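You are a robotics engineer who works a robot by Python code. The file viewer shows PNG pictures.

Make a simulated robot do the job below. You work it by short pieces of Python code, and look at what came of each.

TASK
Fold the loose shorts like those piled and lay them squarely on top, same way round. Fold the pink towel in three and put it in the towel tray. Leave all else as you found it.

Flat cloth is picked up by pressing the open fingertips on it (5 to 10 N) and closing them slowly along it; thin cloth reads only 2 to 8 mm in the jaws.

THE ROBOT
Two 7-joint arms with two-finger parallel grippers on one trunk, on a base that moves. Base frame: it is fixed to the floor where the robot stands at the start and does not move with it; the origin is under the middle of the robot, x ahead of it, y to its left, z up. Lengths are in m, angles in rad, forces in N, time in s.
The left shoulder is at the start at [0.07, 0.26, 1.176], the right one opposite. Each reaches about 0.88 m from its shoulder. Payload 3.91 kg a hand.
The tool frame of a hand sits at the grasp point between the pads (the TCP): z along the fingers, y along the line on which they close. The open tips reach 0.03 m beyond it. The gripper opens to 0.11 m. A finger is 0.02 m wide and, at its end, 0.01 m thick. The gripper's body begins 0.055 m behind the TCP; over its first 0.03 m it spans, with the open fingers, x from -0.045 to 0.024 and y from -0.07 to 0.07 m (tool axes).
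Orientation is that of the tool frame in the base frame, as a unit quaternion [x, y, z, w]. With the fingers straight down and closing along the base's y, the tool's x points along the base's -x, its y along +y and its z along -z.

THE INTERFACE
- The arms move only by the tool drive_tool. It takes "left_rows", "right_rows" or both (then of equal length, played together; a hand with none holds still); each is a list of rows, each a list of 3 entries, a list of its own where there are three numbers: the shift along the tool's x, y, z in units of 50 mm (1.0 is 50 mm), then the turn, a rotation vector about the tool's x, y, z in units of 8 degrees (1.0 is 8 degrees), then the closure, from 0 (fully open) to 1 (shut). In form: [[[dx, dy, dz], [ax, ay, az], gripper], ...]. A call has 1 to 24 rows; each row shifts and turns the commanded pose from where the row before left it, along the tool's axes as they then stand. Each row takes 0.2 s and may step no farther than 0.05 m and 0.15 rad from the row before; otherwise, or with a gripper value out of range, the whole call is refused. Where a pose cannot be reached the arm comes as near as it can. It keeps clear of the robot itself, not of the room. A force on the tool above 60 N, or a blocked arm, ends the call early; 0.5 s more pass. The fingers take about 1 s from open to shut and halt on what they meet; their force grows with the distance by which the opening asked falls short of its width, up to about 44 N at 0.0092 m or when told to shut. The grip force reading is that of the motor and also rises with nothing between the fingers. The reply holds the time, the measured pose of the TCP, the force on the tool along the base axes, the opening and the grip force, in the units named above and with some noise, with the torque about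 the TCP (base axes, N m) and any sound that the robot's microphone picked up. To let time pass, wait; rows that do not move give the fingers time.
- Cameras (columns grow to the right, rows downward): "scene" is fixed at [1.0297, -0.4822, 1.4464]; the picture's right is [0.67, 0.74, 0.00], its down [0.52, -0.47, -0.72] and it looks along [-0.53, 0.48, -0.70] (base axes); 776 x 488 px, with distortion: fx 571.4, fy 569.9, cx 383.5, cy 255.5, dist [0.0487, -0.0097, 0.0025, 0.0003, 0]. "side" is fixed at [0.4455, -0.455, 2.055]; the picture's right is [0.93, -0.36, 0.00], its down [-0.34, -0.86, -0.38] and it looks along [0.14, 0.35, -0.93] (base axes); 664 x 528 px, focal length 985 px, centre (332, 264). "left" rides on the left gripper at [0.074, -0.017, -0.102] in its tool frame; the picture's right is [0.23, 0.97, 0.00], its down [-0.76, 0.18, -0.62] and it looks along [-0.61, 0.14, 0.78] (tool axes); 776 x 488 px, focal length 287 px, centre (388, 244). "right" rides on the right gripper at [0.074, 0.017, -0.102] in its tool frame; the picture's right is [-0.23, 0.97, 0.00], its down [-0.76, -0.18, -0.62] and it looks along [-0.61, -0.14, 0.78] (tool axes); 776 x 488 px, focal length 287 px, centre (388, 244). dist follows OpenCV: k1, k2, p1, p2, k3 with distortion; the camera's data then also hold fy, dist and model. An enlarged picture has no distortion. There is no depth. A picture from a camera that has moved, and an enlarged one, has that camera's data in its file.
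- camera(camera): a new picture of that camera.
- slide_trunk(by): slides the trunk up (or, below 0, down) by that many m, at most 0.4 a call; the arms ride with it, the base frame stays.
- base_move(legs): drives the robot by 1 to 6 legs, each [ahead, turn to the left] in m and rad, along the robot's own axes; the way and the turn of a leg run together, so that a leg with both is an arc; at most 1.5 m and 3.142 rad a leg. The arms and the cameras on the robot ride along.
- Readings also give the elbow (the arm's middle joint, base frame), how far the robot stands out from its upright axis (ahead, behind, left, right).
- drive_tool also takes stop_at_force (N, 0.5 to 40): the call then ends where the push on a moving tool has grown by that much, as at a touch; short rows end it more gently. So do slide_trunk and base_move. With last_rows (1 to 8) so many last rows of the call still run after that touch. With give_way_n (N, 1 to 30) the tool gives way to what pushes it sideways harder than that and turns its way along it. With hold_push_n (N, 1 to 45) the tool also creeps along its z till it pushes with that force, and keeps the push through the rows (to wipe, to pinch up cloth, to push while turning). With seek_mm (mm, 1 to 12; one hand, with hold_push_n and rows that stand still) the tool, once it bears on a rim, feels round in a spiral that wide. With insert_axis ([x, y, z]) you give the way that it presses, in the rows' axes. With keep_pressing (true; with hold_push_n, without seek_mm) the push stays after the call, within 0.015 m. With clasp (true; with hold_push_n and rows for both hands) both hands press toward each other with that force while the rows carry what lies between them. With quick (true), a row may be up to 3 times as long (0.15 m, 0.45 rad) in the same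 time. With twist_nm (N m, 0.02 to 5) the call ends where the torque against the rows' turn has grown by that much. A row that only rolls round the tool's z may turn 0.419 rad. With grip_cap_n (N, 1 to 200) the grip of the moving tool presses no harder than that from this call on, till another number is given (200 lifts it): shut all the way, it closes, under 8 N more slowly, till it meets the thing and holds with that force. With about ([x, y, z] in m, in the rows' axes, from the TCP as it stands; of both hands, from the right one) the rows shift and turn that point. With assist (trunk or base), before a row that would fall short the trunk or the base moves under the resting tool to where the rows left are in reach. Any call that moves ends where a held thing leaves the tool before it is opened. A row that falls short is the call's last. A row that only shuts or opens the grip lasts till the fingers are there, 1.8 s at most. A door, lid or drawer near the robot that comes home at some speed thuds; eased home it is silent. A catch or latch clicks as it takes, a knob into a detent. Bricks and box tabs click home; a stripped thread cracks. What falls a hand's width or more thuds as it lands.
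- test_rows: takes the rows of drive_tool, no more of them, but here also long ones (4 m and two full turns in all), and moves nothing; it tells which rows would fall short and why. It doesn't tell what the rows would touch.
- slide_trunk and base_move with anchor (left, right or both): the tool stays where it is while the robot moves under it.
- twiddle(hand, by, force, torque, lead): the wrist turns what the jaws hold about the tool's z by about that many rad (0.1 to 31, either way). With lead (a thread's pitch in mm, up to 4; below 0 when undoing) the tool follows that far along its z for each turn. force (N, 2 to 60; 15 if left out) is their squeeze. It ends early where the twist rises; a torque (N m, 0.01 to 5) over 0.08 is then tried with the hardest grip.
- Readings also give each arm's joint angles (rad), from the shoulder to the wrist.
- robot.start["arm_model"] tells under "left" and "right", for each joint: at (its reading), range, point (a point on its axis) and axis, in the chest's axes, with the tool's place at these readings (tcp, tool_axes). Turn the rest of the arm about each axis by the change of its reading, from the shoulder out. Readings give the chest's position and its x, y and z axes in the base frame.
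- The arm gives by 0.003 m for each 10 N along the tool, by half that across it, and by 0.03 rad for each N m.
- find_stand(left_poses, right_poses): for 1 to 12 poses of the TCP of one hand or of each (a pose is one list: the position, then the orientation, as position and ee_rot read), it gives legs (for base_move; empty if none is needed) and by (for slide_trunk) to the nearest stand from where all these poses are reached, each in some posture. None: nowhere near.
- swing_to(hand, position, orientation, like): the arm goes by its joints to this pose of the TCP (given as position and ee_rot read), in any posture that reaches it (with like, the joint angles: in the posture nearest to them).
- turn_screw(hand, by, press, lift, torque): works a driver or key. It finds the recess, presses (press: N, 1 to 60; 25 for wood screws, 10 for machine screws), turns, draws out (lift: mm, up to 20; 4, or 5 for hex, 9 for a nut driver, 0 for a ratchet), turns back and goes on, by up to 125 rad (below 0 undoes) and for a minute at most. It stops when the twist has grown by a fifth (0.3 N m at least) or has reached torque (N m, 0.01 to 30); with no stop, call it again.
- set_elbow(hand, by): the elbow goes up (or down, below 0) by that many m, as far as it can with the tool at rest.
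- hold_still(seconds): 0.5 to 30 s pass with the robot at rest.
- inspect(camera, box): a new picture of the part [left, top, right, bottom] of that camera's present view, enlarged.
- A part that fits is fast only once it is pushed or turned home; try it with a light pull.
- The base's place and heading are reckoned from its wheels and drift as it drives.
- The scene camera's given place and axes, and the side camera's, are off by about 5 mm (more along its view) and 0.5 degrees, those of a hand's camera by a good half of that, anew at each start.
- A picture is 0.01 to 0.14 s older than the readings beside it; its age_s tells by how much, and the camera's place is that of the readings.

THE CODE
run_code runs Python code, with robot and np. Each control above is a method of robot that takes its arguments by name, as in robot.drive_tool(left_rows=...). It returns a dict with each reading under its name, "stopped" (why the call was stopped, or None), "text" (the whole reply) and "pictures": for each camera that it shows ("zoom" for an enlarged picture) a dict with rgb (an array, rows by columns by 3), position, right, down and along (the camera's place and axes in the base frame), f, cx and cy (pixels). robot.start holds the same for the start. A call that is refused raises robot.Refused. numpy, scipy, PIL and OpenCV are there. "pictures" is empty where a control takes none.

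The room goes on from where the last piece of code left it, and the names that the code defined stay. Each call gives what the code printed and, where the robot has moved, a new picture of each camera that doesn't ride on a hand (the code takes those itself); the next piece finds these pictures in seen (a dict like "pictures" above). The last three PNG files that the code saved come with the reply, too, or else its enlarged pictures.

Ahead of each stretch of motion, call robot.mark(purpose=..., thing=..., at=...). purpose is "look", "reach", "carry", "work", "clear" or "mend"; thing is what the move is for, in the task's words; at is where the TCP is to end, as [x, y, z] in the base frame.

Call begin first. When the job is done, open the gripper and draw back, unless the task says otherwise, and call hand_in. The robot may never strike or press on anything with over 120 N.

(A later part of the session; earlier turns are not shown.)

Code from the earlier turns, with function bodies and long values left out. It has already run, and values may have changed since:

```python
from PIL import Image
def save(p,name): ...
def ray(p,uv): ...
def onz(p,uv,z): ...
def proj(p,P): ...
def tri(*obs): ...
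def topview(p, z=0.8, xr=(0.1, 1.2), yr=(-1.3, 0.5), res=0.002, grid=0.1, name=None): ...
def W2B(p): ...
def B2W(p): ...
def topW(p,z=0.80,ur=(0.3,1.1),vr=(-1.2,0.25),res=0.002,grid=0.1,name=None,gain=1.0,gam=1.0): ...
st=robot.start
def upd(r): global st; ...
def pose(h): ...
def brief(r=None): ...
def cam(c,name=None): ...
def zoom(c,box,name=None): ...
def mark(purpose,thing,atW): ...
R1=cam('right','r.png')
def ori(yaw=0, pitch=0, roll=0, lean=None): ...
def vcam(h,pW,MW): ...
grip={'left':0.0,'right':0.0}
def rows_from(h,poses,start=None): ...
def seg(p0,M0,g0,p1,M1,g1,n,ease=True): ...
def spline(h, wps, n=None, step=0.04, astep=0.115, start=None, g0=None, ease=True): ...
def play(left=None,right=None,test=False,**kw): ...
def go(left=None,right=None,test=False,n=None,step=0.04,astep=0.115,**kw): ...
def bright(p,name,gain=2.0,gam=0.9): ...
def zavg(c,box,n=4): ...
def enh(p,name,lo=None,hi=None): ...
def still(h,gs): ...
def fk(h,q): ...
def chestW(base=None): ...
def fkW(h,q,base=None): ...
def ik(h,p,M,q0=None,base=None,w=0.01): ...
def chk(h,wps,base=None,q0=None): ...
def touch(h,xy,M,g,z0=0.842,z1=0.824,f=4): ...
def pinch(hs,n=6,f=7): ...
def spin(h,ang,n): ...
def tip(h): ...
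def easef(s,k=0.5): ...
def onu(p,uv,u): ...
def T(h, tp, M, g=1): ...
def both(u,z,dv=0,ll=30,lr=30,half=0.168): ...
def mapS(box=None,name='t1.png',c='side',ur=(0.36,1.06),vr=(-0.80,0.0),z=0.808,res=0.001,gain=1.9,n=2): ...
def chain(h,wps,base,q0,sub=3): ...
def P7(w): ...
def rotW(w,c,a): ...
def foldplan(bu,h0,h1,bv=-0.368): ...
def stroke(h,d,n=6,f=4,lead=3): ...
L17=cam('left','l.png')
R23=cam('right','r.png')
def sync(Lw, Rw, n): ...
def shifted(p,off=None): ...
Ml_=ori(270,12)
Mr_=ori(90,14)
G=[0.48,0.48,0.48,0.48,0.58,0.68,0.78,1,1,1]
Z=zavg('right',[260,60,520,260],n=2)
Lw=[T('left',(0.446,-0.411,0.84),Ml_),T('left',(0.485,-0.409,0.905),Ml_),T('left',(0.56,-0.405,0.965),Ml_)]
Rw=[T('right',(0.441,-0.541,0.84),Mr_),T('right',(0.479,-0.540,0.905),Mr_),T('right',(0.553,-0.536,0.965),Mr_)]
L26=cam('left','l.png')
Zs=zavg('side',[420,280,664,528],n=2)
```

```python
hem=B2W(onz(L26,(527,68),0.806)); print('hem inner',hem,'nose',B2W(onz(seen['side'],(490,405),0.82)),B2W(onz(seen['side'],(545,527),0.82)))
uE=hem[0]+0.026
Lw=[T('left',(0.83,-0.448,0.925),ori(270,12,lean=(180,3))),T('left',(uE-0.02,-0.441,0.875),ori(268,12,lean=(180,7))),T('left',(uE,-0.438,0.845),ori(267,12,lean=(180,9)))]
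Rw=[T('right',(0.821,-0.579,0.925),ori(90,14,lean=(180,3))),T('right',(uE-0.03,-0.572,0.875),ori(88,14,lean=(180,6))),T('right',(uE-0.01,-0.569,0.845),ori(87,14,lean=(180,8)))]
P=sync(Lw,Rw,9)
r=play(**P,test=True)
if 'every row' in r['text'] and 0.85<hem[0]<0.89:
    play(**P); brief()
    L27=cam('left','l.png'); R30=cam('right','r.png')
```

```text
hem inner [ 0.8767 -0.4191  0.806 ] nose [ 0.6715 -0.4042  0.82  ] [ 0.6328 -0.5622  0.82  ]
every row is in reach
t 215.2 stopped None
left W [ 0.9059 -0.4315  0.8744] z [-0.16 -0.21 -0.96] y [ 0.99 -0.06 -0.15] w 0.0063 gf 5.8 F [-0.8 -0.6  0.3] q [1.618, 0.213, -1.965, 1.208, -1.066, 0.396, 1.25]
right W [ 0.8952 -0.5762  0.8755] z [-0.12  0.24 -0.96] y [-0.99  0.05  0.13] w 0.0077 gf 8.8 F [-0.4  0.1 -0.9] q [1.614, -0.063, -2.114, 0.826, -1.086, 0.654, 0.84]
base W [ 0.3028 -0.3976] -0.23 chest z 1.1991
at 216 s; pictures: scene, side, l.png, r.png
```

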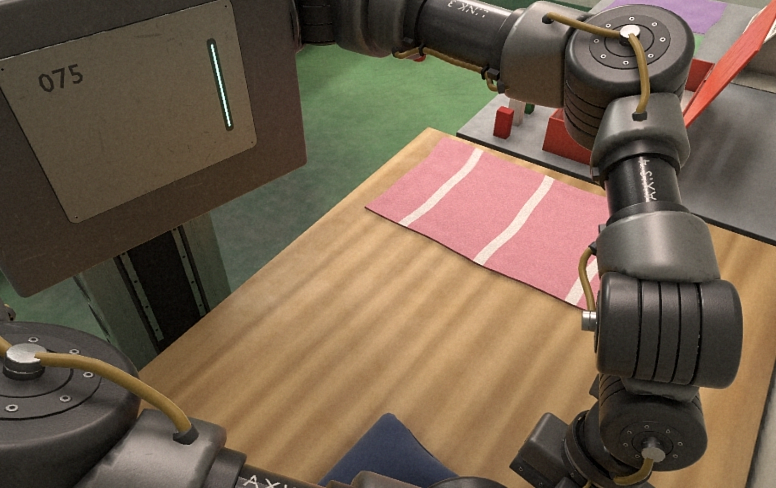

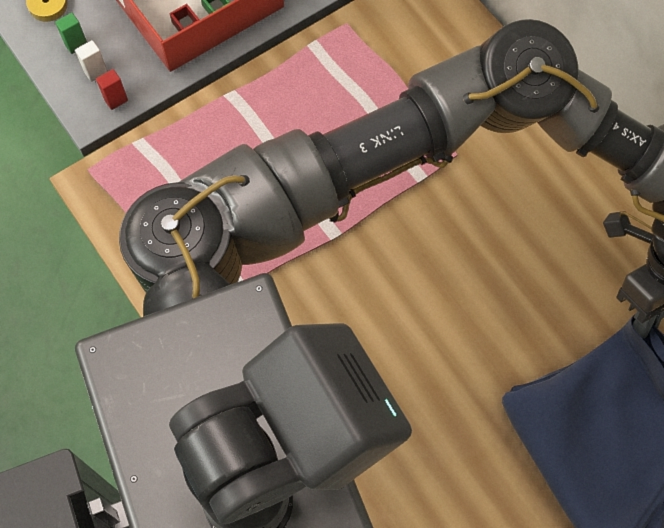

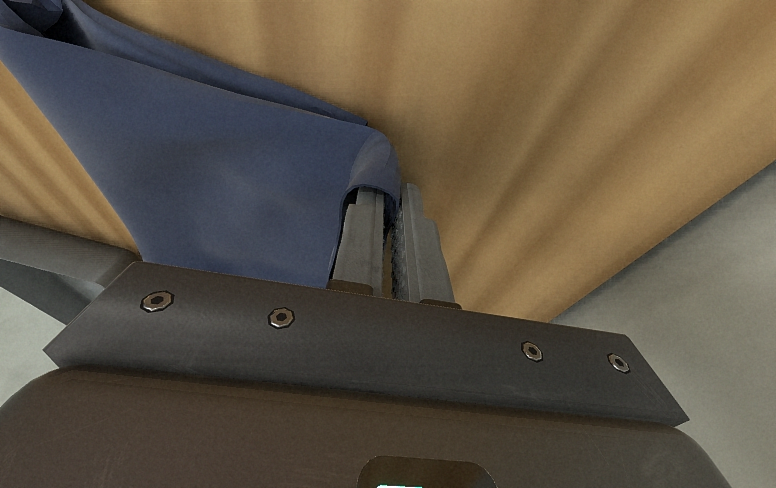

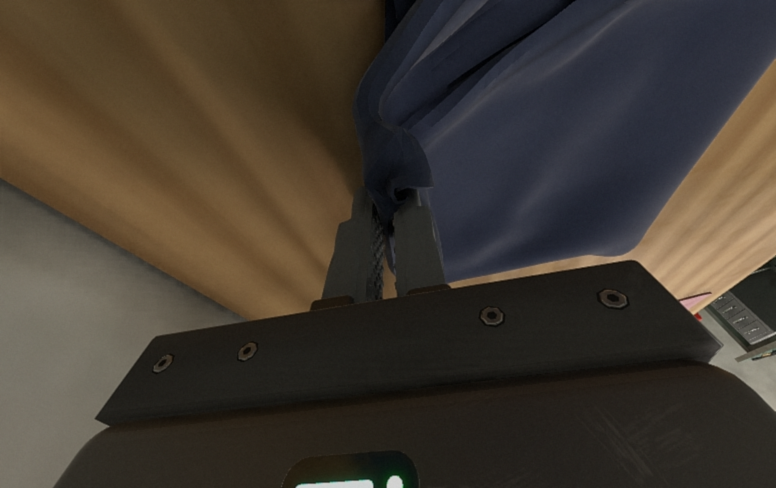

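```python
print('nose',B2W(onz(seen['side'],(504,395),0.82)),B2W(onz(seen['side'],(570,527),0.82)))
tl,tr=tip('left'),tip('right'); pl,Ml1=pose('left'); pr,Mr1=pose('right')
mark('clear','loose shorts',tr+np.array([0.0,-0.02,0.18]))
def W(h,t,d,M,g): return T(h,t+np.array(d),M,g)
A=[W('left',tl,(0.002,0,-0.006),Ml1,1),W('left',tl,(0.008,0,-0.006),Ml1,0.85),W('left',tl,(0.016,0,-0.006),Ml1,0.68),W('left',tl,(0.018,0,-0.006),Ml1,0.68)]
B=[W('right',tr,(0.008,0,-0.006),Mr1,1),W('right',tr,(0.014,0,-0.006),Mr1,0.85),W('right',tr,(0.022,0,-0.006),Mr1,0.68),W('right',tr,(0.024,0,-0.006),Mr1,0.68)]
Ml2=ori(267,12,lean=(0,2)); Mr2=ori(87,14,lean=(0,4))
A+=seg(A[-1][0],Ml1,0.68,*W('left',tl,(0.062,0,-0.004),Ml2,0.68),4,ease=False)
B+=seg(B[-1][0],Mr1,0.68,*W('right',tr,(0.068,0,-0.004),Mr2,0.68),4,ease=False)
A+=spline('left',[W('left',tl,(0.06,0.005,0.06),Ml2,0.6),((0.86,-0.36,1.06),ori(267,8),0.2)],n=9,start=A[-1][:2],g0=0.68)
B+=spline('right',[W('right',tr,(0.064,-0.005,0.06),Mr2,0.6),((0.84,-0.66,1.06),ori(87,5),0.2)],n=9,start=B[-1][:2],g0=0.68)
r=play(left=A,right=B,test=True)
if 'every row' in r['text']:
    play(left=A,right=B); brief()
    L28=cam('left','l.png'); R31=cam('right','r.png')
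    a=topW(L28,z=0.825,ur=(0.6,1.0),vr=(-0.80,-0.33),res=0.0008,gain=1.7,grid=0.05)
    b=topW(R31,z=0.825,ur=(0.6,1.0),vr=(-0.80,-0.33),res=0.0008,gain=2.2,grid=0.05)
    Image.fromarray(np.hstack([np.asarray(a),np.asarray(b)])).save('t1.png')
```

```text
nose [ 0.6945 -0.4041  0.82  ] [ 0.658  -0.5796  0.82  ]
every row is in reach
t 219.5 stopped None
left W [ 0.8607 -0.3598  1.0611] z [-0.01 -0.14 -0.99] y [ 1.   -0.05  0.  ] w 0.0883 gf 0.0 F [ 0.  -0.3  0.1] q [2.035, 0.44, -1.895, 1.754, -1.229, 0.4, 1.517]
right W [ 0.8406 -0.6591  1.06  ] z [-0.    0.08 -1.  ] y [-1.    0.06  0.01] w 0.0876 gf 0.0 F [ 0.1  0.5 -0.3] q [2.04, 0.243, -2.023, 1.438, -1.229, 0.541, 1.025]
base W [ 0.3028 -0.3976] -0.23 chest z 1.1996
at 220 s; pictures: scene, side, l.png, r.png, t1.png
```

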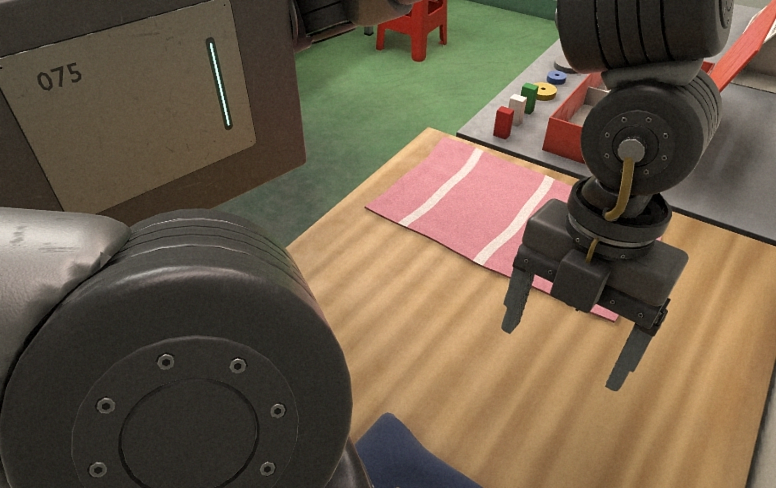

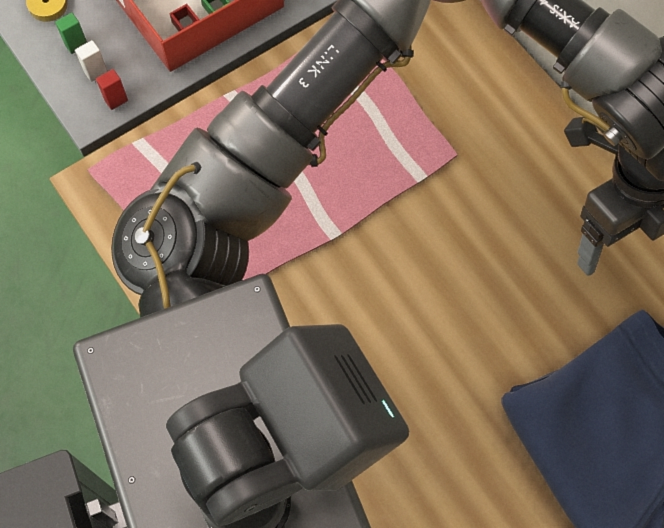

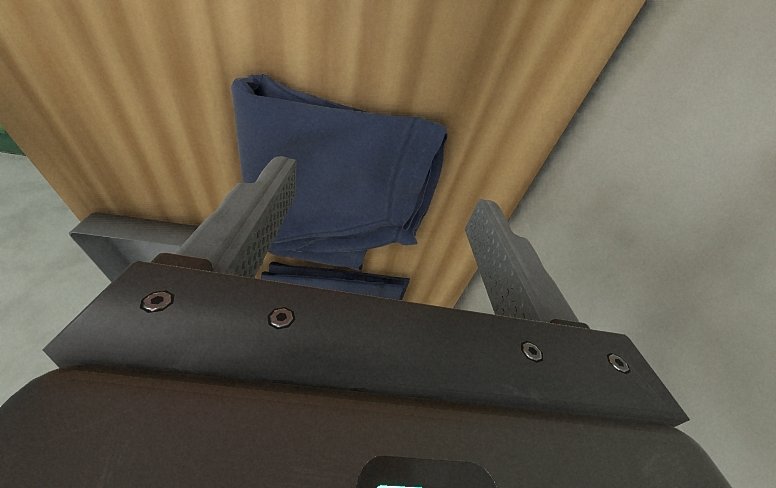

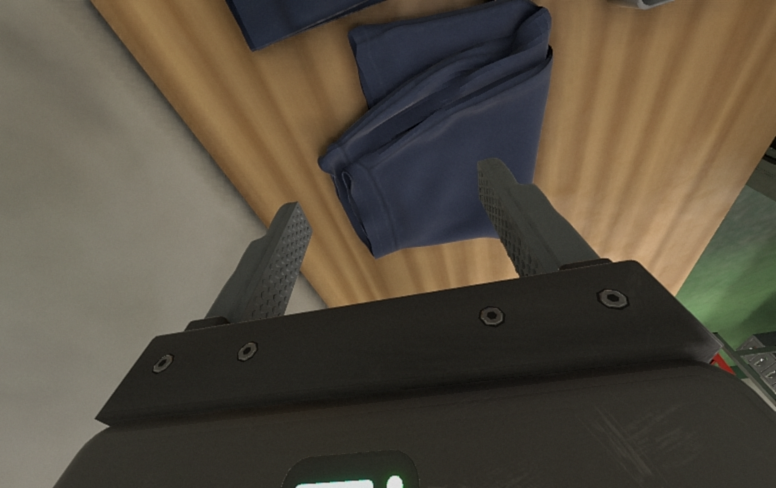

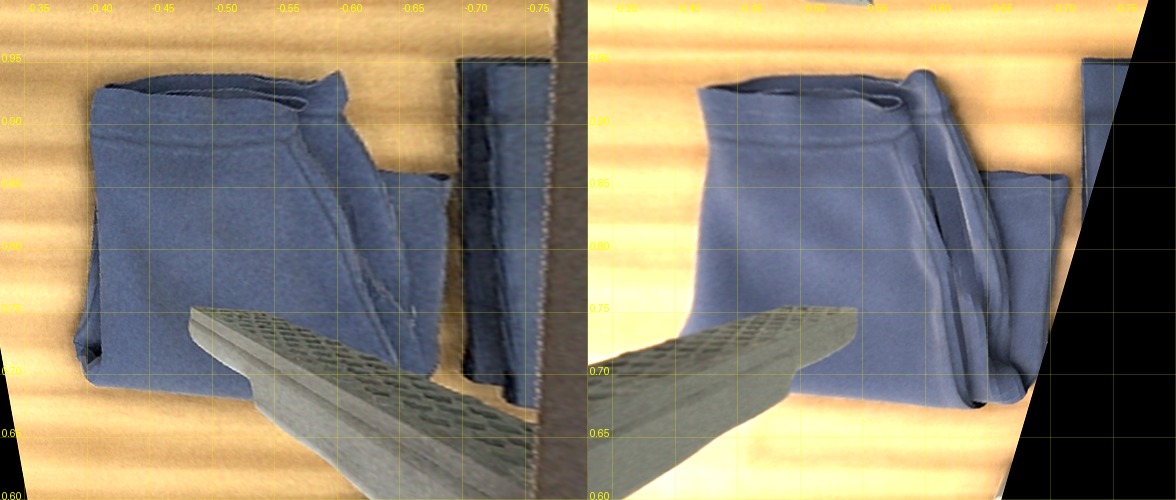

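```python
Za=zavg('left',[215,55,335,150],n=3); enh(Za,'z1.png')
Zb=zavg('right',[310,0,580,200],n=3); enh(Zb,'z2.png')
Zc=zavg('side',[480,290,664,528],n=3); enh(Zc,'z3.png')
for a,b in [((445,127),(376,256)),((416,243),(319,162))]:
    X,e=tri((L28,a),(R31,b)); print(B2W(X),e)
```

```text
[ 0.9303 -0.4114  0.8134] [0.0004148561059891337, 0.0004148561059892918]
[ 0.9423 -0.6009  0.8245] [9.38087466998026e-05, 9.38087466997691e-05]
at 220 s; pictures: z1.png, z2.png, z3.png
```

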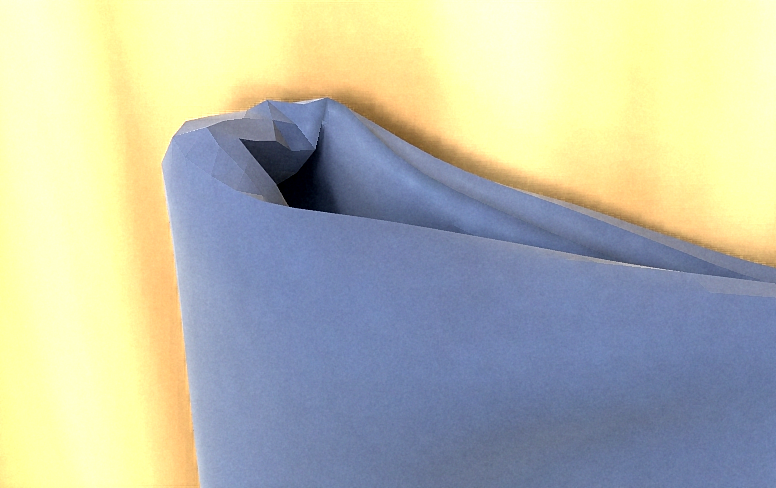

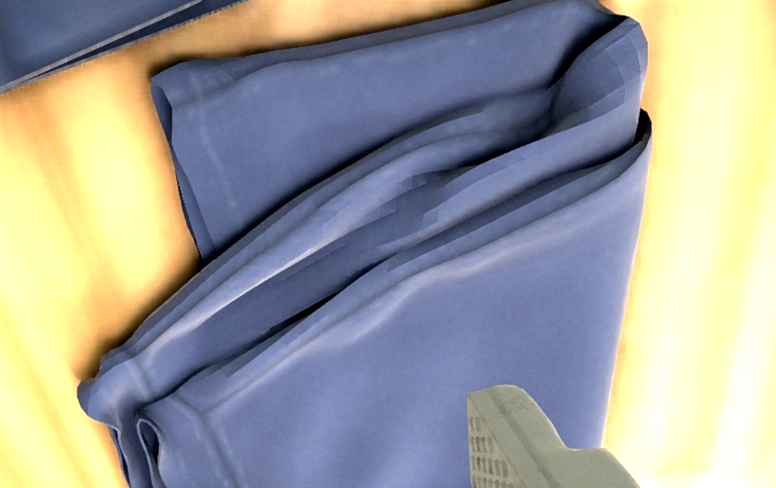

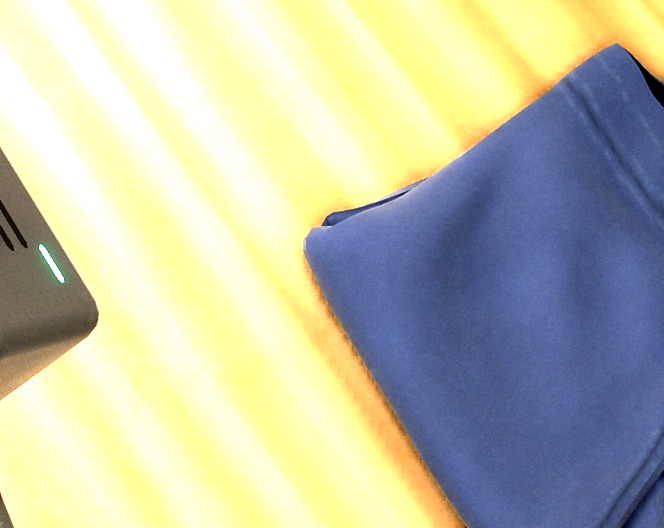

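```python
print('floor/skirting',[B2W(onz(R1,uv,0)).round(3).tolist() for uv in [(0,83),(200,121),(400,159)]])
print('R23',[B2W(onz(R23,uv,0)).round(3).tolist() for uv in [(633,100),(636,250)]])
print('table right edge',[B2W(onz(L17,uv,0.80)).round(3).tolist() for uv in [(768,10),(760,480)]])
def carryplan():
    G_L=[T('left',(0.715,-0.42,0.81),ori(267,0,lean=(0,10))),T('left',(0.72,-0.42,1.10),ori(267,0,lean=(0,20)))]
    G_R=[T('right',(0.703,-0.625,0.81),ori(87,0,lean=(0,10))),T('right',(0.71,-0.625,1.10),ori(87,0,lean=(0,20)))]
    P_L=[T('left',(0.95,-0.745,1.08),ori(272,0,lean=(0,35))),T('left',(0.83,-0.75,0.94),ori(272,0,lean=(0,33))),T('left',(0.715,-0.755,0.845),ori(272,0,lean=(0,30)))]
    P_R=[T('right',(0.957,-0.95,1.08),ori(92,0,lean=(0,38))),T('right',(0.837,-0.955,0.94),ori(92,0,lean=(0,33))),T('right',(0.722,-0.96,0.845),ori(92,0,lean=(0,30)))]
    return G_L,G_R,P_L,P_R
G_L,G_R,P_L,P_R=carryplan()
for bu,bv,h0,h1,z in [(0.255,-0.53,0.0,-0.45,1.2),(0.255,-0.56,0.05,-0.4,1.2),(0.27,-0.53,0.0,-0.5,1.25)]:
    a,qa=chain('left',G_L,(bu,bv,h0,z),st['left_joint angles']); b,qb=chain('left',P_L,(bu,bv,h1,z),qa[-1])
    c,qc=chain('right',G_R,(bu,bv,h0,z),st['right_joint angles']); d,qd=chain('right',P_R,(bu,bv,h1,z),qc[-1])
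    print((bu,bv,h0,h1,z),np.round([a,b,c,d],3).tolist())
    print('  L',[q.round(2).tolist() for q in qb]); print('  R',[q.round(2).tolist() for q in qd])
    print('  R elbow',[fkW('right',q,(bu,bv,h1,z))[2][3].round(2).tolist() for q in [qc[-1]]+qd])
```

```text
floor/skirting [[-1.069, -1.177, 0.0], [-0.412, -1.151, 0.0], [0.358, -1.12, 0.0]]
R23 [[-0.064, -1.124, 0.0], [-0.832, -1.143, 0.0]]
table right edge [[1.093, -1.121, 0.8], [0.399, -1.126, 0.8]]
(0.255, -0.53, 0.0, -0.45, 1.2) [[0.0, 0.0], [0.0, 0.0], [0.0, 0.0], [0.0, 0.0]]
  L [[2.07, -0.08, -2.18, 1.14, -1.23, 0.11, 1.67], [1.91, -0.15, -2.14, 1.53, -1.26, -0.14, 2.14], [1.74, -0.32, -2.15, 1.63, -1.32, -0.23, 2.46]]
  R [[2.0, 0.02, -2.4, 0.91, -0.5, 0.41, 0.79], [1.96, 0.25, -2.43, 1.51, -0.44, -0.01, 0.85], [1.87, 0.41, -2.52, 1.83, -0.37, -0.32, 0.8]]
  R elbow [[0.43, -0.98, 1.44], [0.53, -0.94, 1.34], [0.49, -1.01, 1.32], [0.46, -1.06, 1.28]]
(0.255, -0.56, 0.05, -0.4, 1.2) [[0.0, 0.0], [0.0, 0.0], [0.0, 0.0], [0.0, 0.0]]
  L [[2.08, -0.06, -2.14, 1.2, -1.23, 0.08, 1.66], [1.91, -0.13, -2.12, 1.59, -1.27, -0.17, 2.14], [1.74, -0.31, -2.14, 1.71, -1.33, -0.27, 2.47]]
  R [[2.03, 0.08, -2.34, 1.05, -0.57, 0.3, 0.82], [1.97, 0.29, -2.39, 1.6, -0.51, -0.1, 0.9], [1.87, 0.43, -2.48, 1.92, -0.43, -0.41, 0.87]]
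  R elbow [[0.46, -0.99, 1.44], [0.54, -0.97, 1.35], [0.5, -1.04, 1.32], [0.48, -1.09, 1.28]]
(0.27, -0.53, 0.0, -0.5, 1.25) [[0.0, 0.0], [0.0, 0.0], [0.0, 0.0], [0.0, 0.0]]
  L [[2.01, 0.0, -2.17, 1.32, -1.24, -0.02, 1.81], [1.81, -0.12, -2.17, 1.58, -1.28, -0.24, 2.24], [1.61, -0.31, -2.21, 1.61, -1.33, -0.32, 2.52]]
  R [[1.93, -0.01, -2.41, 0.95, -0.44, 0.33, 0.82], [1.87, 0.18, -2.47, 1.47, -0.37, -0.07, 0.83], [1.75, 0.35, -2.52, 1.76, -0.31, -0.36, 0.73]]
  R elbow [[0.45, -0.98, 1.47], [0.54, -0.94, 1.36], [0.5, -1.01, 1.34], [0.47, -1.06, 1.29]]
at 220 s; pictures: none, as the robot has not moved
```

```python
def carryplan(pl,pr,le=25):
    G_L=[T('left',(0.715,-0.42,0.81),ori(267,pl,lean=(0,10))),T('left',(0.72,-0.42,1.10),ori(267,pl,lean=(0,20)))]
    G_R=[T('right',(0.703,-0.625,0.81),ori(87,-pr,lean=(0,10))),T('right',(0.71,-0.625,1.10),ori(87,-pr,lean=(0,20)))]
    P_L=[T('left',(0.95,-0.745,1.08),ori(272,pl,lean=(0,38))),T('left',(0.83,-0.75,0.94),ori(272,pl,lean=(0,30))),T('left',(0.715,-0.755,0.845),ori(272,pl,lean=(0,le)))]
    P_R=[T('right',(0.957,-0.95,1.08),ori(92,-pr,lean=(0,45))),T('right',(0.837,-0.955,0.94),ori(92,-pr,lean=(0,35))),T('right',(0.722,-0.96,0.845),ori(92,-pr,lean=(0,le)))]
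    return G_L,G_R,P_L,P_R
for bu,bv,h0,h1,z,pl_,pr_ in [(0.303,-0.398,-0.23,-0.6,1.2,25,20),(0.303,-0.398,-0.23,-0.7,1.2,25,20),(0.303,-0.398,-0.23,-0.65,1.2,30,25),(0.303,-0.398,-0.23,-0.55,1.2,30,20)]:
    G_L,G_R,P_L,P_R=carryplan(pl_,pr_)
    a,qa=chain('left',G_L,(bu,bv,h0,z),st['left_joint angles']); b,qb=chain('left',P_L,(bu,bv,h1,z),qa[-1])
    c,qc=chain('right',G_R,(bu,bv,h0,z),st['right_joint angles']); d,qd=chain('right',P_R,(bu,bv,h1,z),qc[-1])
    print((bu,bv,h0,h1,z,pl_,pr_),np.round([a,b,c,d],3).tolist())
    print('  L',[q.round(2).tolist() for q in qa+qb]); print('  R',[q.round(2).tolist() for q in qc+qd])
    print('  R elbow',[fkW('right',q,(bu,bv,h1,z))[2][3].round(2).tolist() for q in [qc[-1]]+qd])
```

```text
(0.303, -0.398, -0.23, -0.6, 1.2, 25, 20) [[0.004, 0.016], [0.0, 0.0], [0.0, 0.0], [0.0, 0.0]]
  L [[1.45, 0.46, -1.96, 2.24, -0.85, -0.62, 1.68], [2.77, 0.16, -2.49, 2.46, -0.22, -0.08, 2.12], [2.25, -0.05, -2.52, 1.53, -0.6, -0.07, 2.08], [2.07, -0.18, -2.45, 1.71, -0.65, -0.3, 2.37], [1.87, -0.35, -2.38, 1.72, -0.79, -0.44, 2.59]]
  R [[1.69, -0.06, -2.21, 1.97, -1.3, -0.2, 1.86], [2.34, 0.1, -1.83, 2.21, -1.42, 0.3, 1.87], [1.98, -0.04, -2.47, 0.93, -0.53, 0.1, 0.79], [1.94, 0.13, -2.52, 1.41, -0.53, -0.19, 0.83], [1.85, 0.28, -2.52, 1.65, -0.61, -0.35, 0.77]]
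  R elbow [[0.44, -0.82, 1.46], [0.53, -0.82, 1.33], [0.49, -0.88, 1.31], [0.46, -0.93, 1.28]]
(0.303, -0.398, -0.23, -0.7, 1.2, 25, 20) [[0.004, 0.016], [0.0, 0.0], [0.0, 0.0], [0.0, 0.0]]
  L [[1.45, 0.46, -1.96, 2.24, -0.85, -0.62, 1.68], [2.77, 0.16, -2.49, 2.46, -0.22, -0.08, 2.12], [2.27, 0.09, -2.52, 1.65, -0.67, -0.15, 2.1], [2.07, -0.06, -2.46, 1.81, -0.72, -0.37, 2.42], [1.88, -0.28, -2.42, 1.82, -0.82, -0.49, 2.69]]
  R [[1.69, -0.06, -2.21, 1.97, -1.3, -0.2, 1.86], [2.34, 0.1, -1.83, 2.21, -1.42, 0.3, 1.87], [1.9, -0.22, -2.52, 0.67, -0.49, 0.26, 0.78], [1.91, -0.01, -2.52, 1.27, -0.5, -0.1, 0.81], [1.83, 0.13, -2.52, 1.54, -0.58, -0.27, 0.76]]
  R elbow [[0.4, -0.83, 1.46], [0.52, -0.79, 1.29], [0.48, -0.86, 1.3], [0.45, -0.91, 1.27]]
(0.303, -0.398, -0.23, -0.65, 1.2, 30, 25) [[0.007, 0.031], [0.0, 0.0], [0.0, 0.0], [0.0, 0.0]]
  L [[1.39, 0.56, -1.94, 2.24, -0.72, -0.63, 1.5], [2.73, 0.23, -2.52, 2.46, -0.17, -0.1, 2.03], [2.26, 0.08, -2.52, 1.65, -0.55, -0.2, 2.05], [2.06, -0.07, -2.46, 1.81, -0.62, -0.45, 2.35], [1.86, -0.29, -2.42, 1.83, -0.74, -0.6, 2.63]]
  R [[1.69, -0.14, -2.23, 1.92, -1.35, -0.15, 1.9], [2.37, 0.02, -1.89, 2.18, -1.42, 0.33, 1.88], [1.94, -0.18, -2.52, 0.81, -0.57, 0.12, 0.83], [1.92, 0.01, -2.52, 1.35, -0.6, -0.21, 0.88], [1.83, 0.15, -2.52, 1.6, -0.68, -0.39, 0.85]]
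  R elbow [[0.43, -0.79, 1.47], [0.53, -0.79, 1.31], [0.5, -0.86, 1.31], [0.47, -0.9, 1.27]]
(0.303, -0.398, -0.23, -0.55, 1.2, 30, 20) [[0.007, 0.031], [0.0, 0.0], [0.0, 0.0], [0.0, 0.0]]
  L [[1.39, 0.56, -1.94, 2.24, -0.72, -0.63, 1.5], [2.73, 0.23, -2.52, 2.46, -0.17, -0.1, 2.03], [2.24, -0.06, -2.52, 1.53, -0.49, -0.13, 2.04], [2.06, -0.19, -2.46, 1.71, -0.55, -0.38, 2.31], [1.84, -0.35, -2.38, 1.73, -0.71, -0.55, 2.52]]
  R [[1.69, -0.06, -2.21, 1.97, -1.3, -0.2, 1.86], [2.34, 0.1, -1.83, 2.21, -1.42, 0.3, 1.87], [2.0, 0.04, -2.45, 1.03, -0.55, 0.04, 0.78], [1.96, 0.2, -2.52, 1.48, -0.55, -0.23, 0.83], [1.85, 0.35, -2.52, 1.71, -0.63, -0.39, 0.78]]
  R elbow [[0.46, -0.81, 1.46], [0.53, -0.84, 1.34], [0.5, -0.89, 1.32], [0.47, -0.94, 1.28]]
at 220 s; pictures: none, as the robot has not moved
```

```python
Ml_=ori(267,24,lean=(0,9)); Mr_=ori(87,-19,lean=(0,9))
Lw=[T('left',(0.715,-0.422,0.885),Ml_,0.32)]; Rw=[T('right',(0.703,-0.62,0.885),Mr_,0.32)]
Ld=T('left',(0.717,-0.422,0.812),Ml_,0.32); Rd=T('right',(0.704,-0.62,0.812),Mr_,0.32)
r=go(left=Lw+[Ld],right=Rw+[Rd],test=True)
if 'every row' in r['text']:
    mark('reach','folded shorts',Rd[0])
    go(left=Lw,right=Rw); brief()
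    L29=cam('left'); R32=cam('right')
    Zl=zavg('left',[200,0,600,290],n=3); Zr=zavg('right',[180,0,580,290],n=3)
    enh(Zl,'z1.png'); enh(Zr,'z2.png')
    a=topW(Zl,z=0.82,ur=(0.63,0.80),vr=(-0.74,-0.36),res=0.0005,gain=1.8,grid=0.02)
    b=topW(Zr,z=0.82,ur=(0.63,0.80),vr=(-0.74,-0.36),res=0.0005,gain=2.3,grid=0.02)
    Image.fromarray(np.vstack([np.asarray(a),np.asarray(b)])).save('t1.png')
```

```text
every row is in reach
t 221.7 stopped None
left W [ 0.7115 -0.4105  0.9129] z [ 0.12 -0.4  -0.91] y [ 0.99 -0.05  0.15] w 0.0753 gf 0.0 F [-0.2  0.   0.2] q [1.66, 0.419, -1.885, 2.335, -0.997, -0.438, 1.944]
right W [ 0.6993 -0.6089  0.9133] z [ 0.13 -0.32 -0.94] y [-0.99  0.06 -0.16] w 0.0736 gf 0.1 F [-0.3 -0.   0.6] q [1.913, -0.038, -2.157, 2.084, -1.241, -0.024, 1.885]
base W [ 0.3028 -0.3976] -0.23 chest z 1.1991
at 222 s; pictures: scene, side, z1.png, z2.png, t1.png
```

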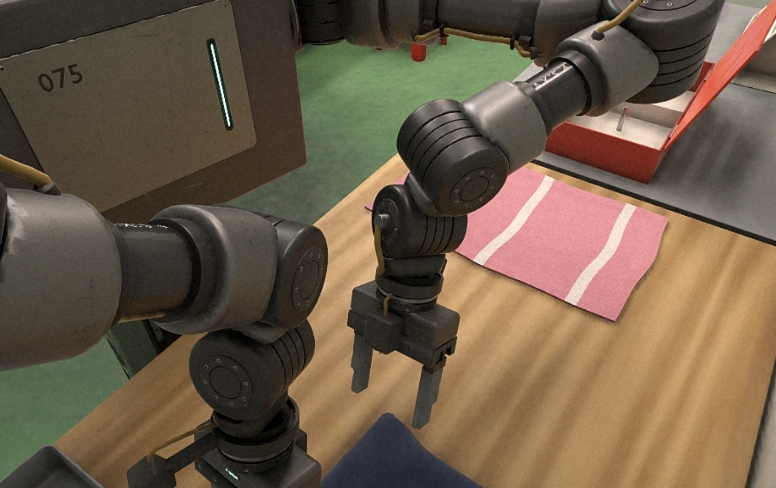

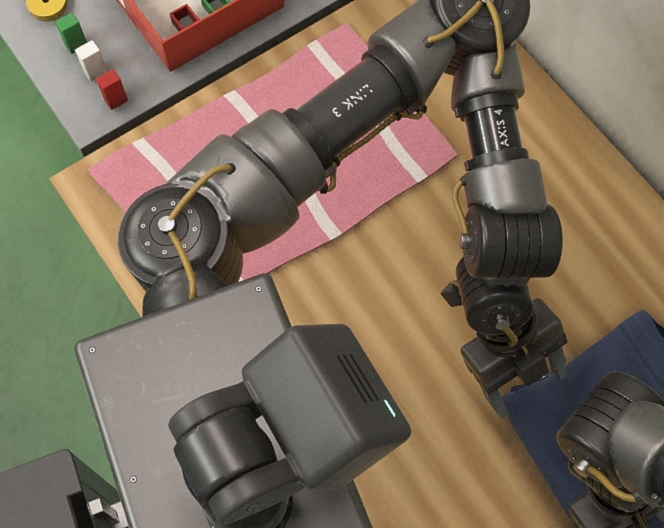

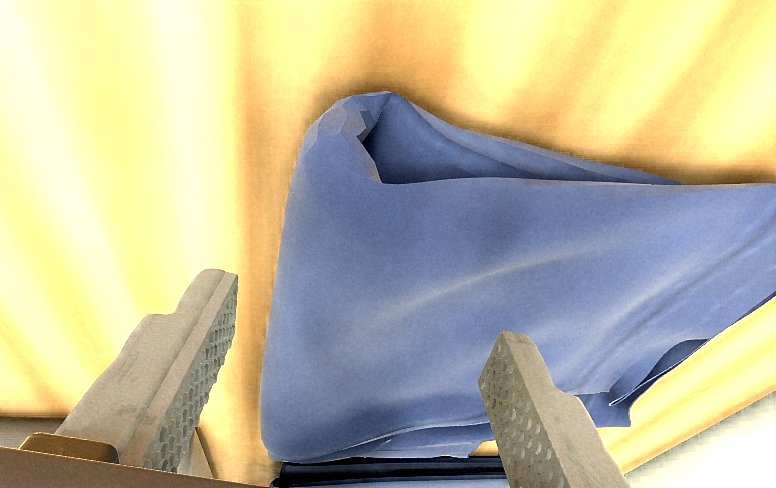

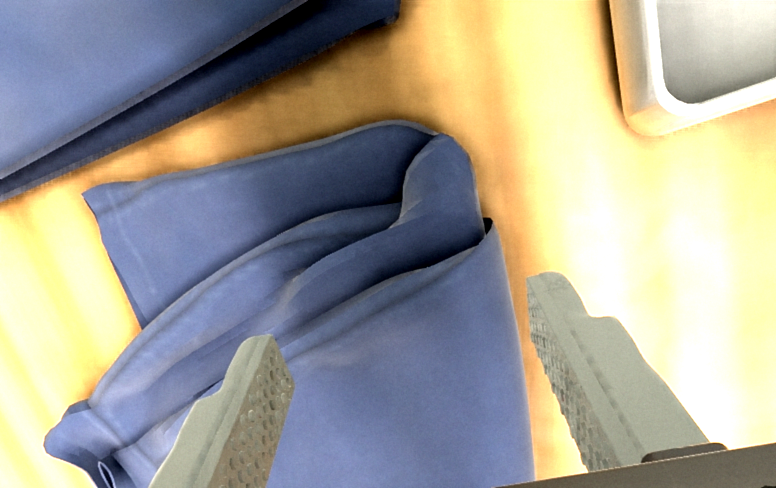

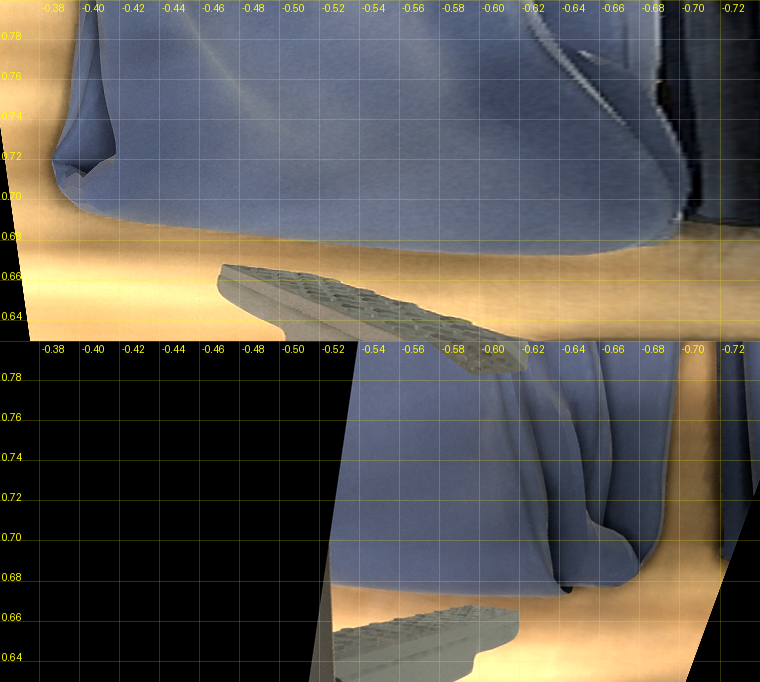

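```python
Lw=[T('left',(0.717,-0.424,0.845),Ml_,0.32),T('left',(0.719,-0.425,0.814),Ml_,0.32)]
Rw=[T('right',(0.702,-0.62,0.845),Mr_,0.32),T('right',(0.704,-0.621,0.814),Mr_,0.32)]
go(left=Lw,right=Rw,step=0.018); brief()
G=[0.32,0.32,0.32,0.32,0.44,0.56,0.68,1,1,1]
r=upd(robot.drive_tool(left_rows=still('left',G),right_rows=still('right',G),hold_push_n=5.5)); grip['left']=grip['right']=1.0
brief()
Z=zavg('left',[230,40,570,270],n=2); enh(Z,'z1.png')
Z=zavg('right',[200,30,560,270],n=2); enh(Z,'z2.png')
```

```text
t 223.2 stopped None
left W [ 0.7157 -0.413   0.8404] z [ 0.12 -0.41 -0.91] y [ 0.99 -0.05  0.15] w 0.0753 gf 0.2 F [-0.3 -0.   0.3] q [1.463, 0.436, -1.936, 2.203, -0.888, -0.567, 1.702]
right W [ 0.7002 -0.6117  0.8417] z [ 0.13 -0.33 -0.93] y [-0.99  0.05 -0.15] w 0.0736 gf 0.1 F [-0.4 -0.   0.8] q [1.742, -0.075, -2.253, 1.974, -1.222, -0.164, 1.847]
base W [ 0.3028 -0.3976] -0.23 chest z 1.1999
t 230.1 stopped None
left W [ 0.7146 -0.4167  0.8383] z [ 0.13 -0.42 -0.9 ] y [ 0.99 -0.05  0.16] w 0.009 gf 43.9 F [-2.1 -2.7  9.2] q [1.447, 0.433, -1.927, 2.197, -0.885, -0.585, 1.689]
right W [ 0.7005 -0.6134  0.839 ] z [ 0.13 -0.33 -0.94] y [-0.99  0.05 -0.16] w 0.0077 gf 26.2 F [0.7 0.8 6.4] q [1.733, -0.068, -2.255, 1.969, -1.223, -0.176, 1.841]
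base W [ 0.3028 -0.3976] -0.23 chest z 1.1999
at 230 s; pictures: scene, side, z1.png, z2.png
```

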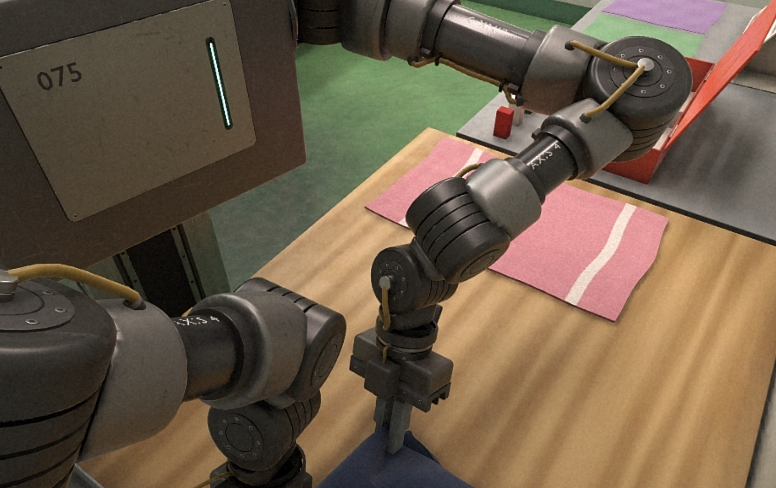

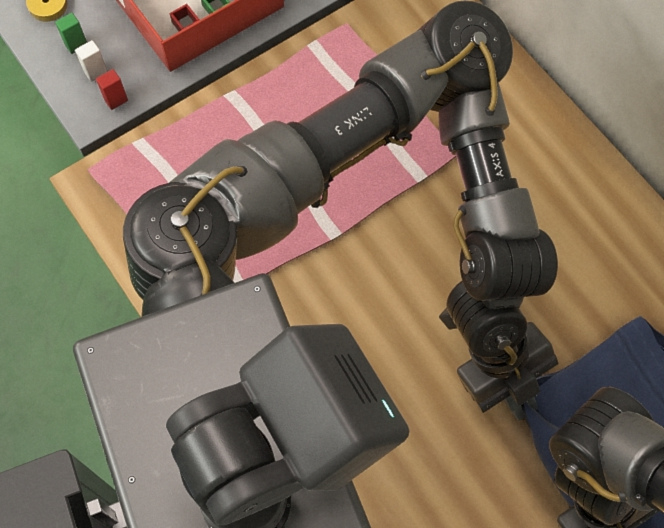

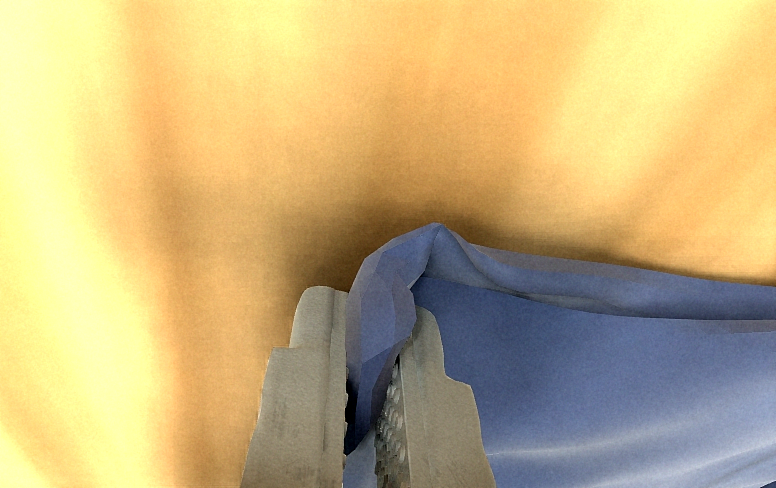

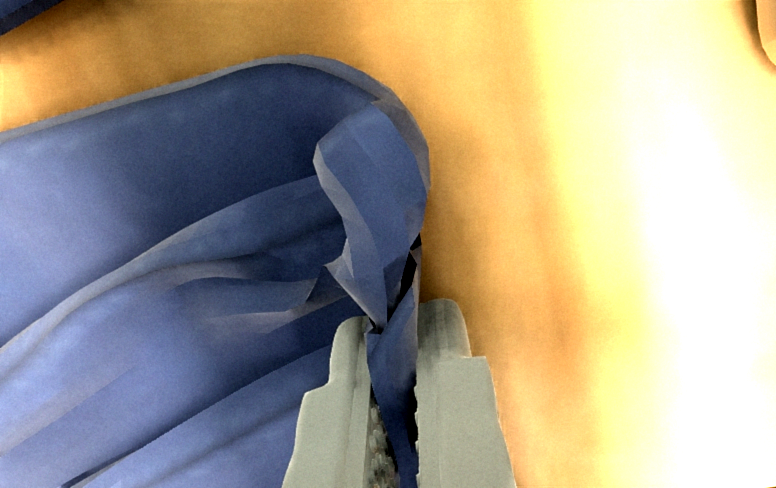

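```python
tl,tr=tip('left'),tip('right'); print(tl,tr); dLR=tr-tl
Lw=[T('left',tl+np.array([0.004,0,0.05]),Ml_),T('left',tl+np.array([0.04,0,0.16]),ori(267,24,lean=(0,14))),T('left',tl+np.array([0.13,-0.005,0.275]),ori(267,24,lean=(0,24)))]
Rw=[T('right',tr+np.array([0.004,0,0.05]),Mr_),T('right',tr+np.array([0.04,0,0.16]),ori(87,-19,lean=(0,14))),T('right',tr+np.array([0.13,-0.005,0.275]),ori(87,-19,lean=(0,26)))]
P=sync(Lw,Rw,12)
r=play(**P,test=True)
if 'every row' in r['text']:
    mark('carry','folded shorts',[0.71,-0.94,0.87])
    play(**P); brief()
    L30=cam('left','l.png'); R33=cam('right','r.png')
```

```text
[ 0.7184 -0.4291  0.8113] [ 0.7045 -0.6233  0.8109]
every row is in reach
t 233.1 stopped None
left W [ 0.8406 -0.4226  1.1072] z [ 0.35 -0.4  -0.85] y [ 0.91 -0.06  0.4 ] w 0.008 gf 42.0 F [-0.4 -0.7 -1. ] q [2.039, 0.482, -1.71, 2.072, -1.134, -0.068, 1.723]
right W [ 0.8244 -0.6185  1.1091] z [ 0.4  -0.33 -0.86] y [-0.9   0.05 -0.44] w 0.0076 gf 25.8 F [-0.6  1.2 -0.8] q [2.281, 0.028, -2.086, 1.819, -1.257, 0.133, 1.571]
base W [ 0.3028 -0.3976] -0.23 chest z 1.1989
at 234 s; pictures: scene, side, l.png, r.png
```

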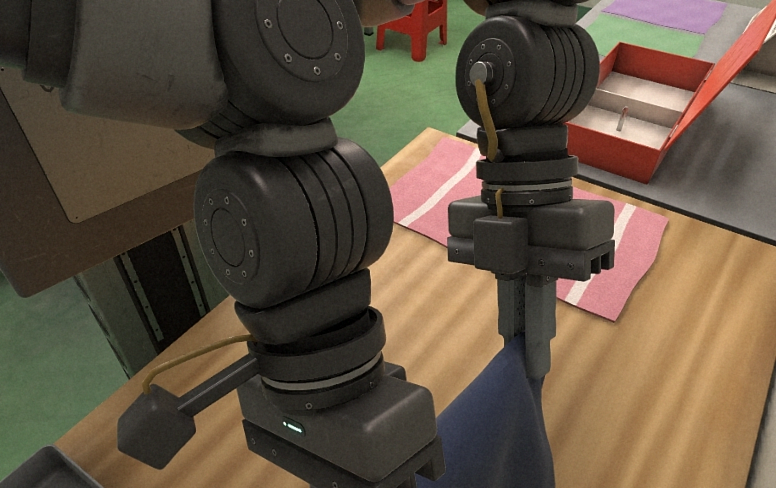

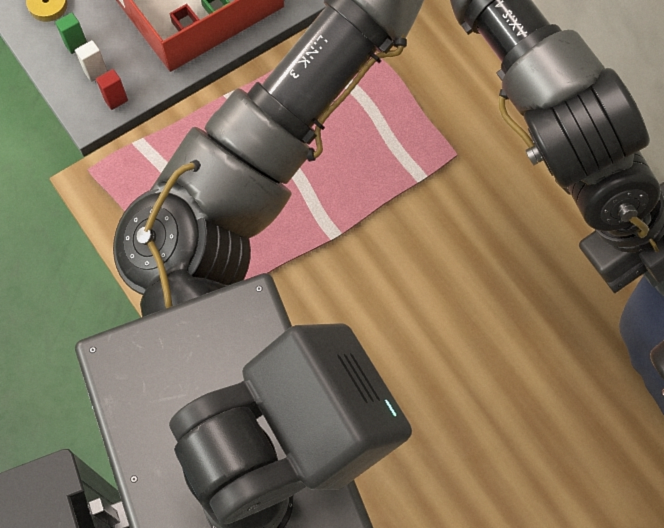

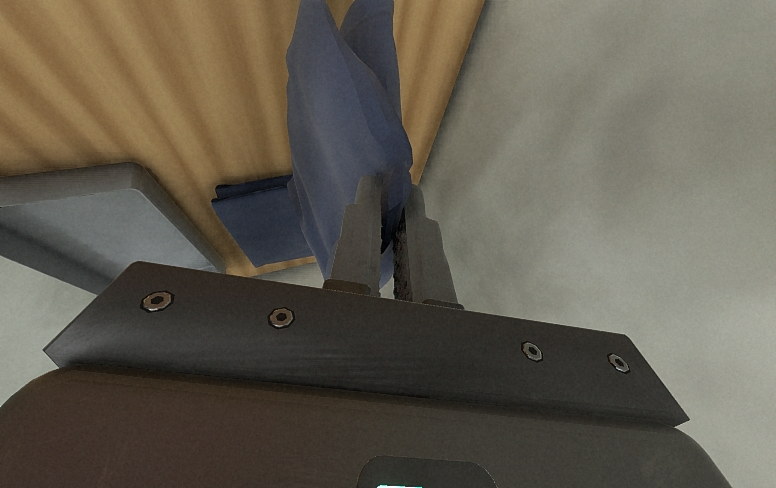

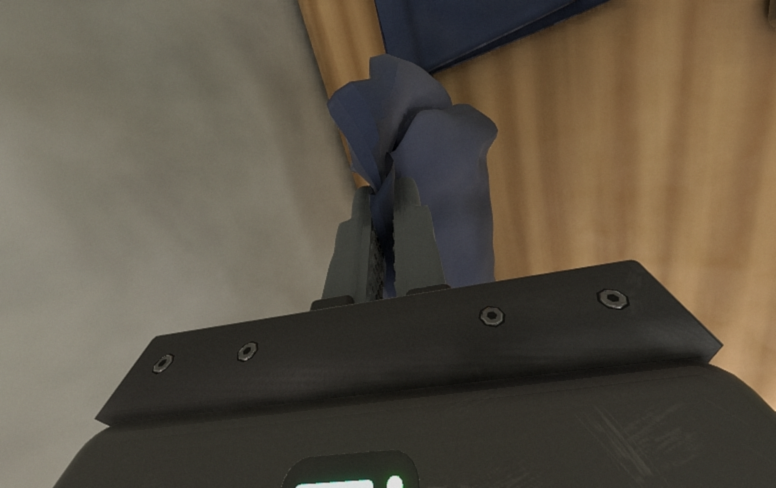

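```python
upd(robot.base_move(legs=[[0,-0.42]])); brief()
L31=cam('left','l.png'); R34=cam('right','r.png')
a=topW(L31,z=0.825,ur=(0.6,1.05),vr=(-1.12,-0.65),res=0.0008,gain=1.7,grid=0.05)
b=topW(R34,z=0.825,ur=(0.6,1.05),vr=(-1.12,-0.65),res=0.0008,gain=2.2,grid=0.05)
Image.fromarray(np.hstack([np.asarray(a),np.asarray(b)])).save('t1.png')
```

```text
t 238.1 stopped None
left W [ 0.7848 -0.6355  1.1074] z [ 0.16 -0.5  -0.85] y [ 0.82 -0.42  0.4 ] w 0.0078 gf 41.7 F [-0.5 -0.3 -1.4] q [2.037, 0.48, -1.709, 2.073, -1.134, -0.07, 1.728]
right W [ 0.692  -0.8084  1.1081] z [ 0.23 -0.45 -0.86] y [-0.81  0.41 -0.43] w 0.0076 gf 25.9 F [-0.1  1.2 -0.9] q [2.288, 0.024, -2.1, 1.82, -1.239, 0.14, 1.578]
base W [ 0.2985 -0.3945] -0.634 chest z 1.1993
at 239 s; pictures: scene, side, l.png, r.png, t1.png
```

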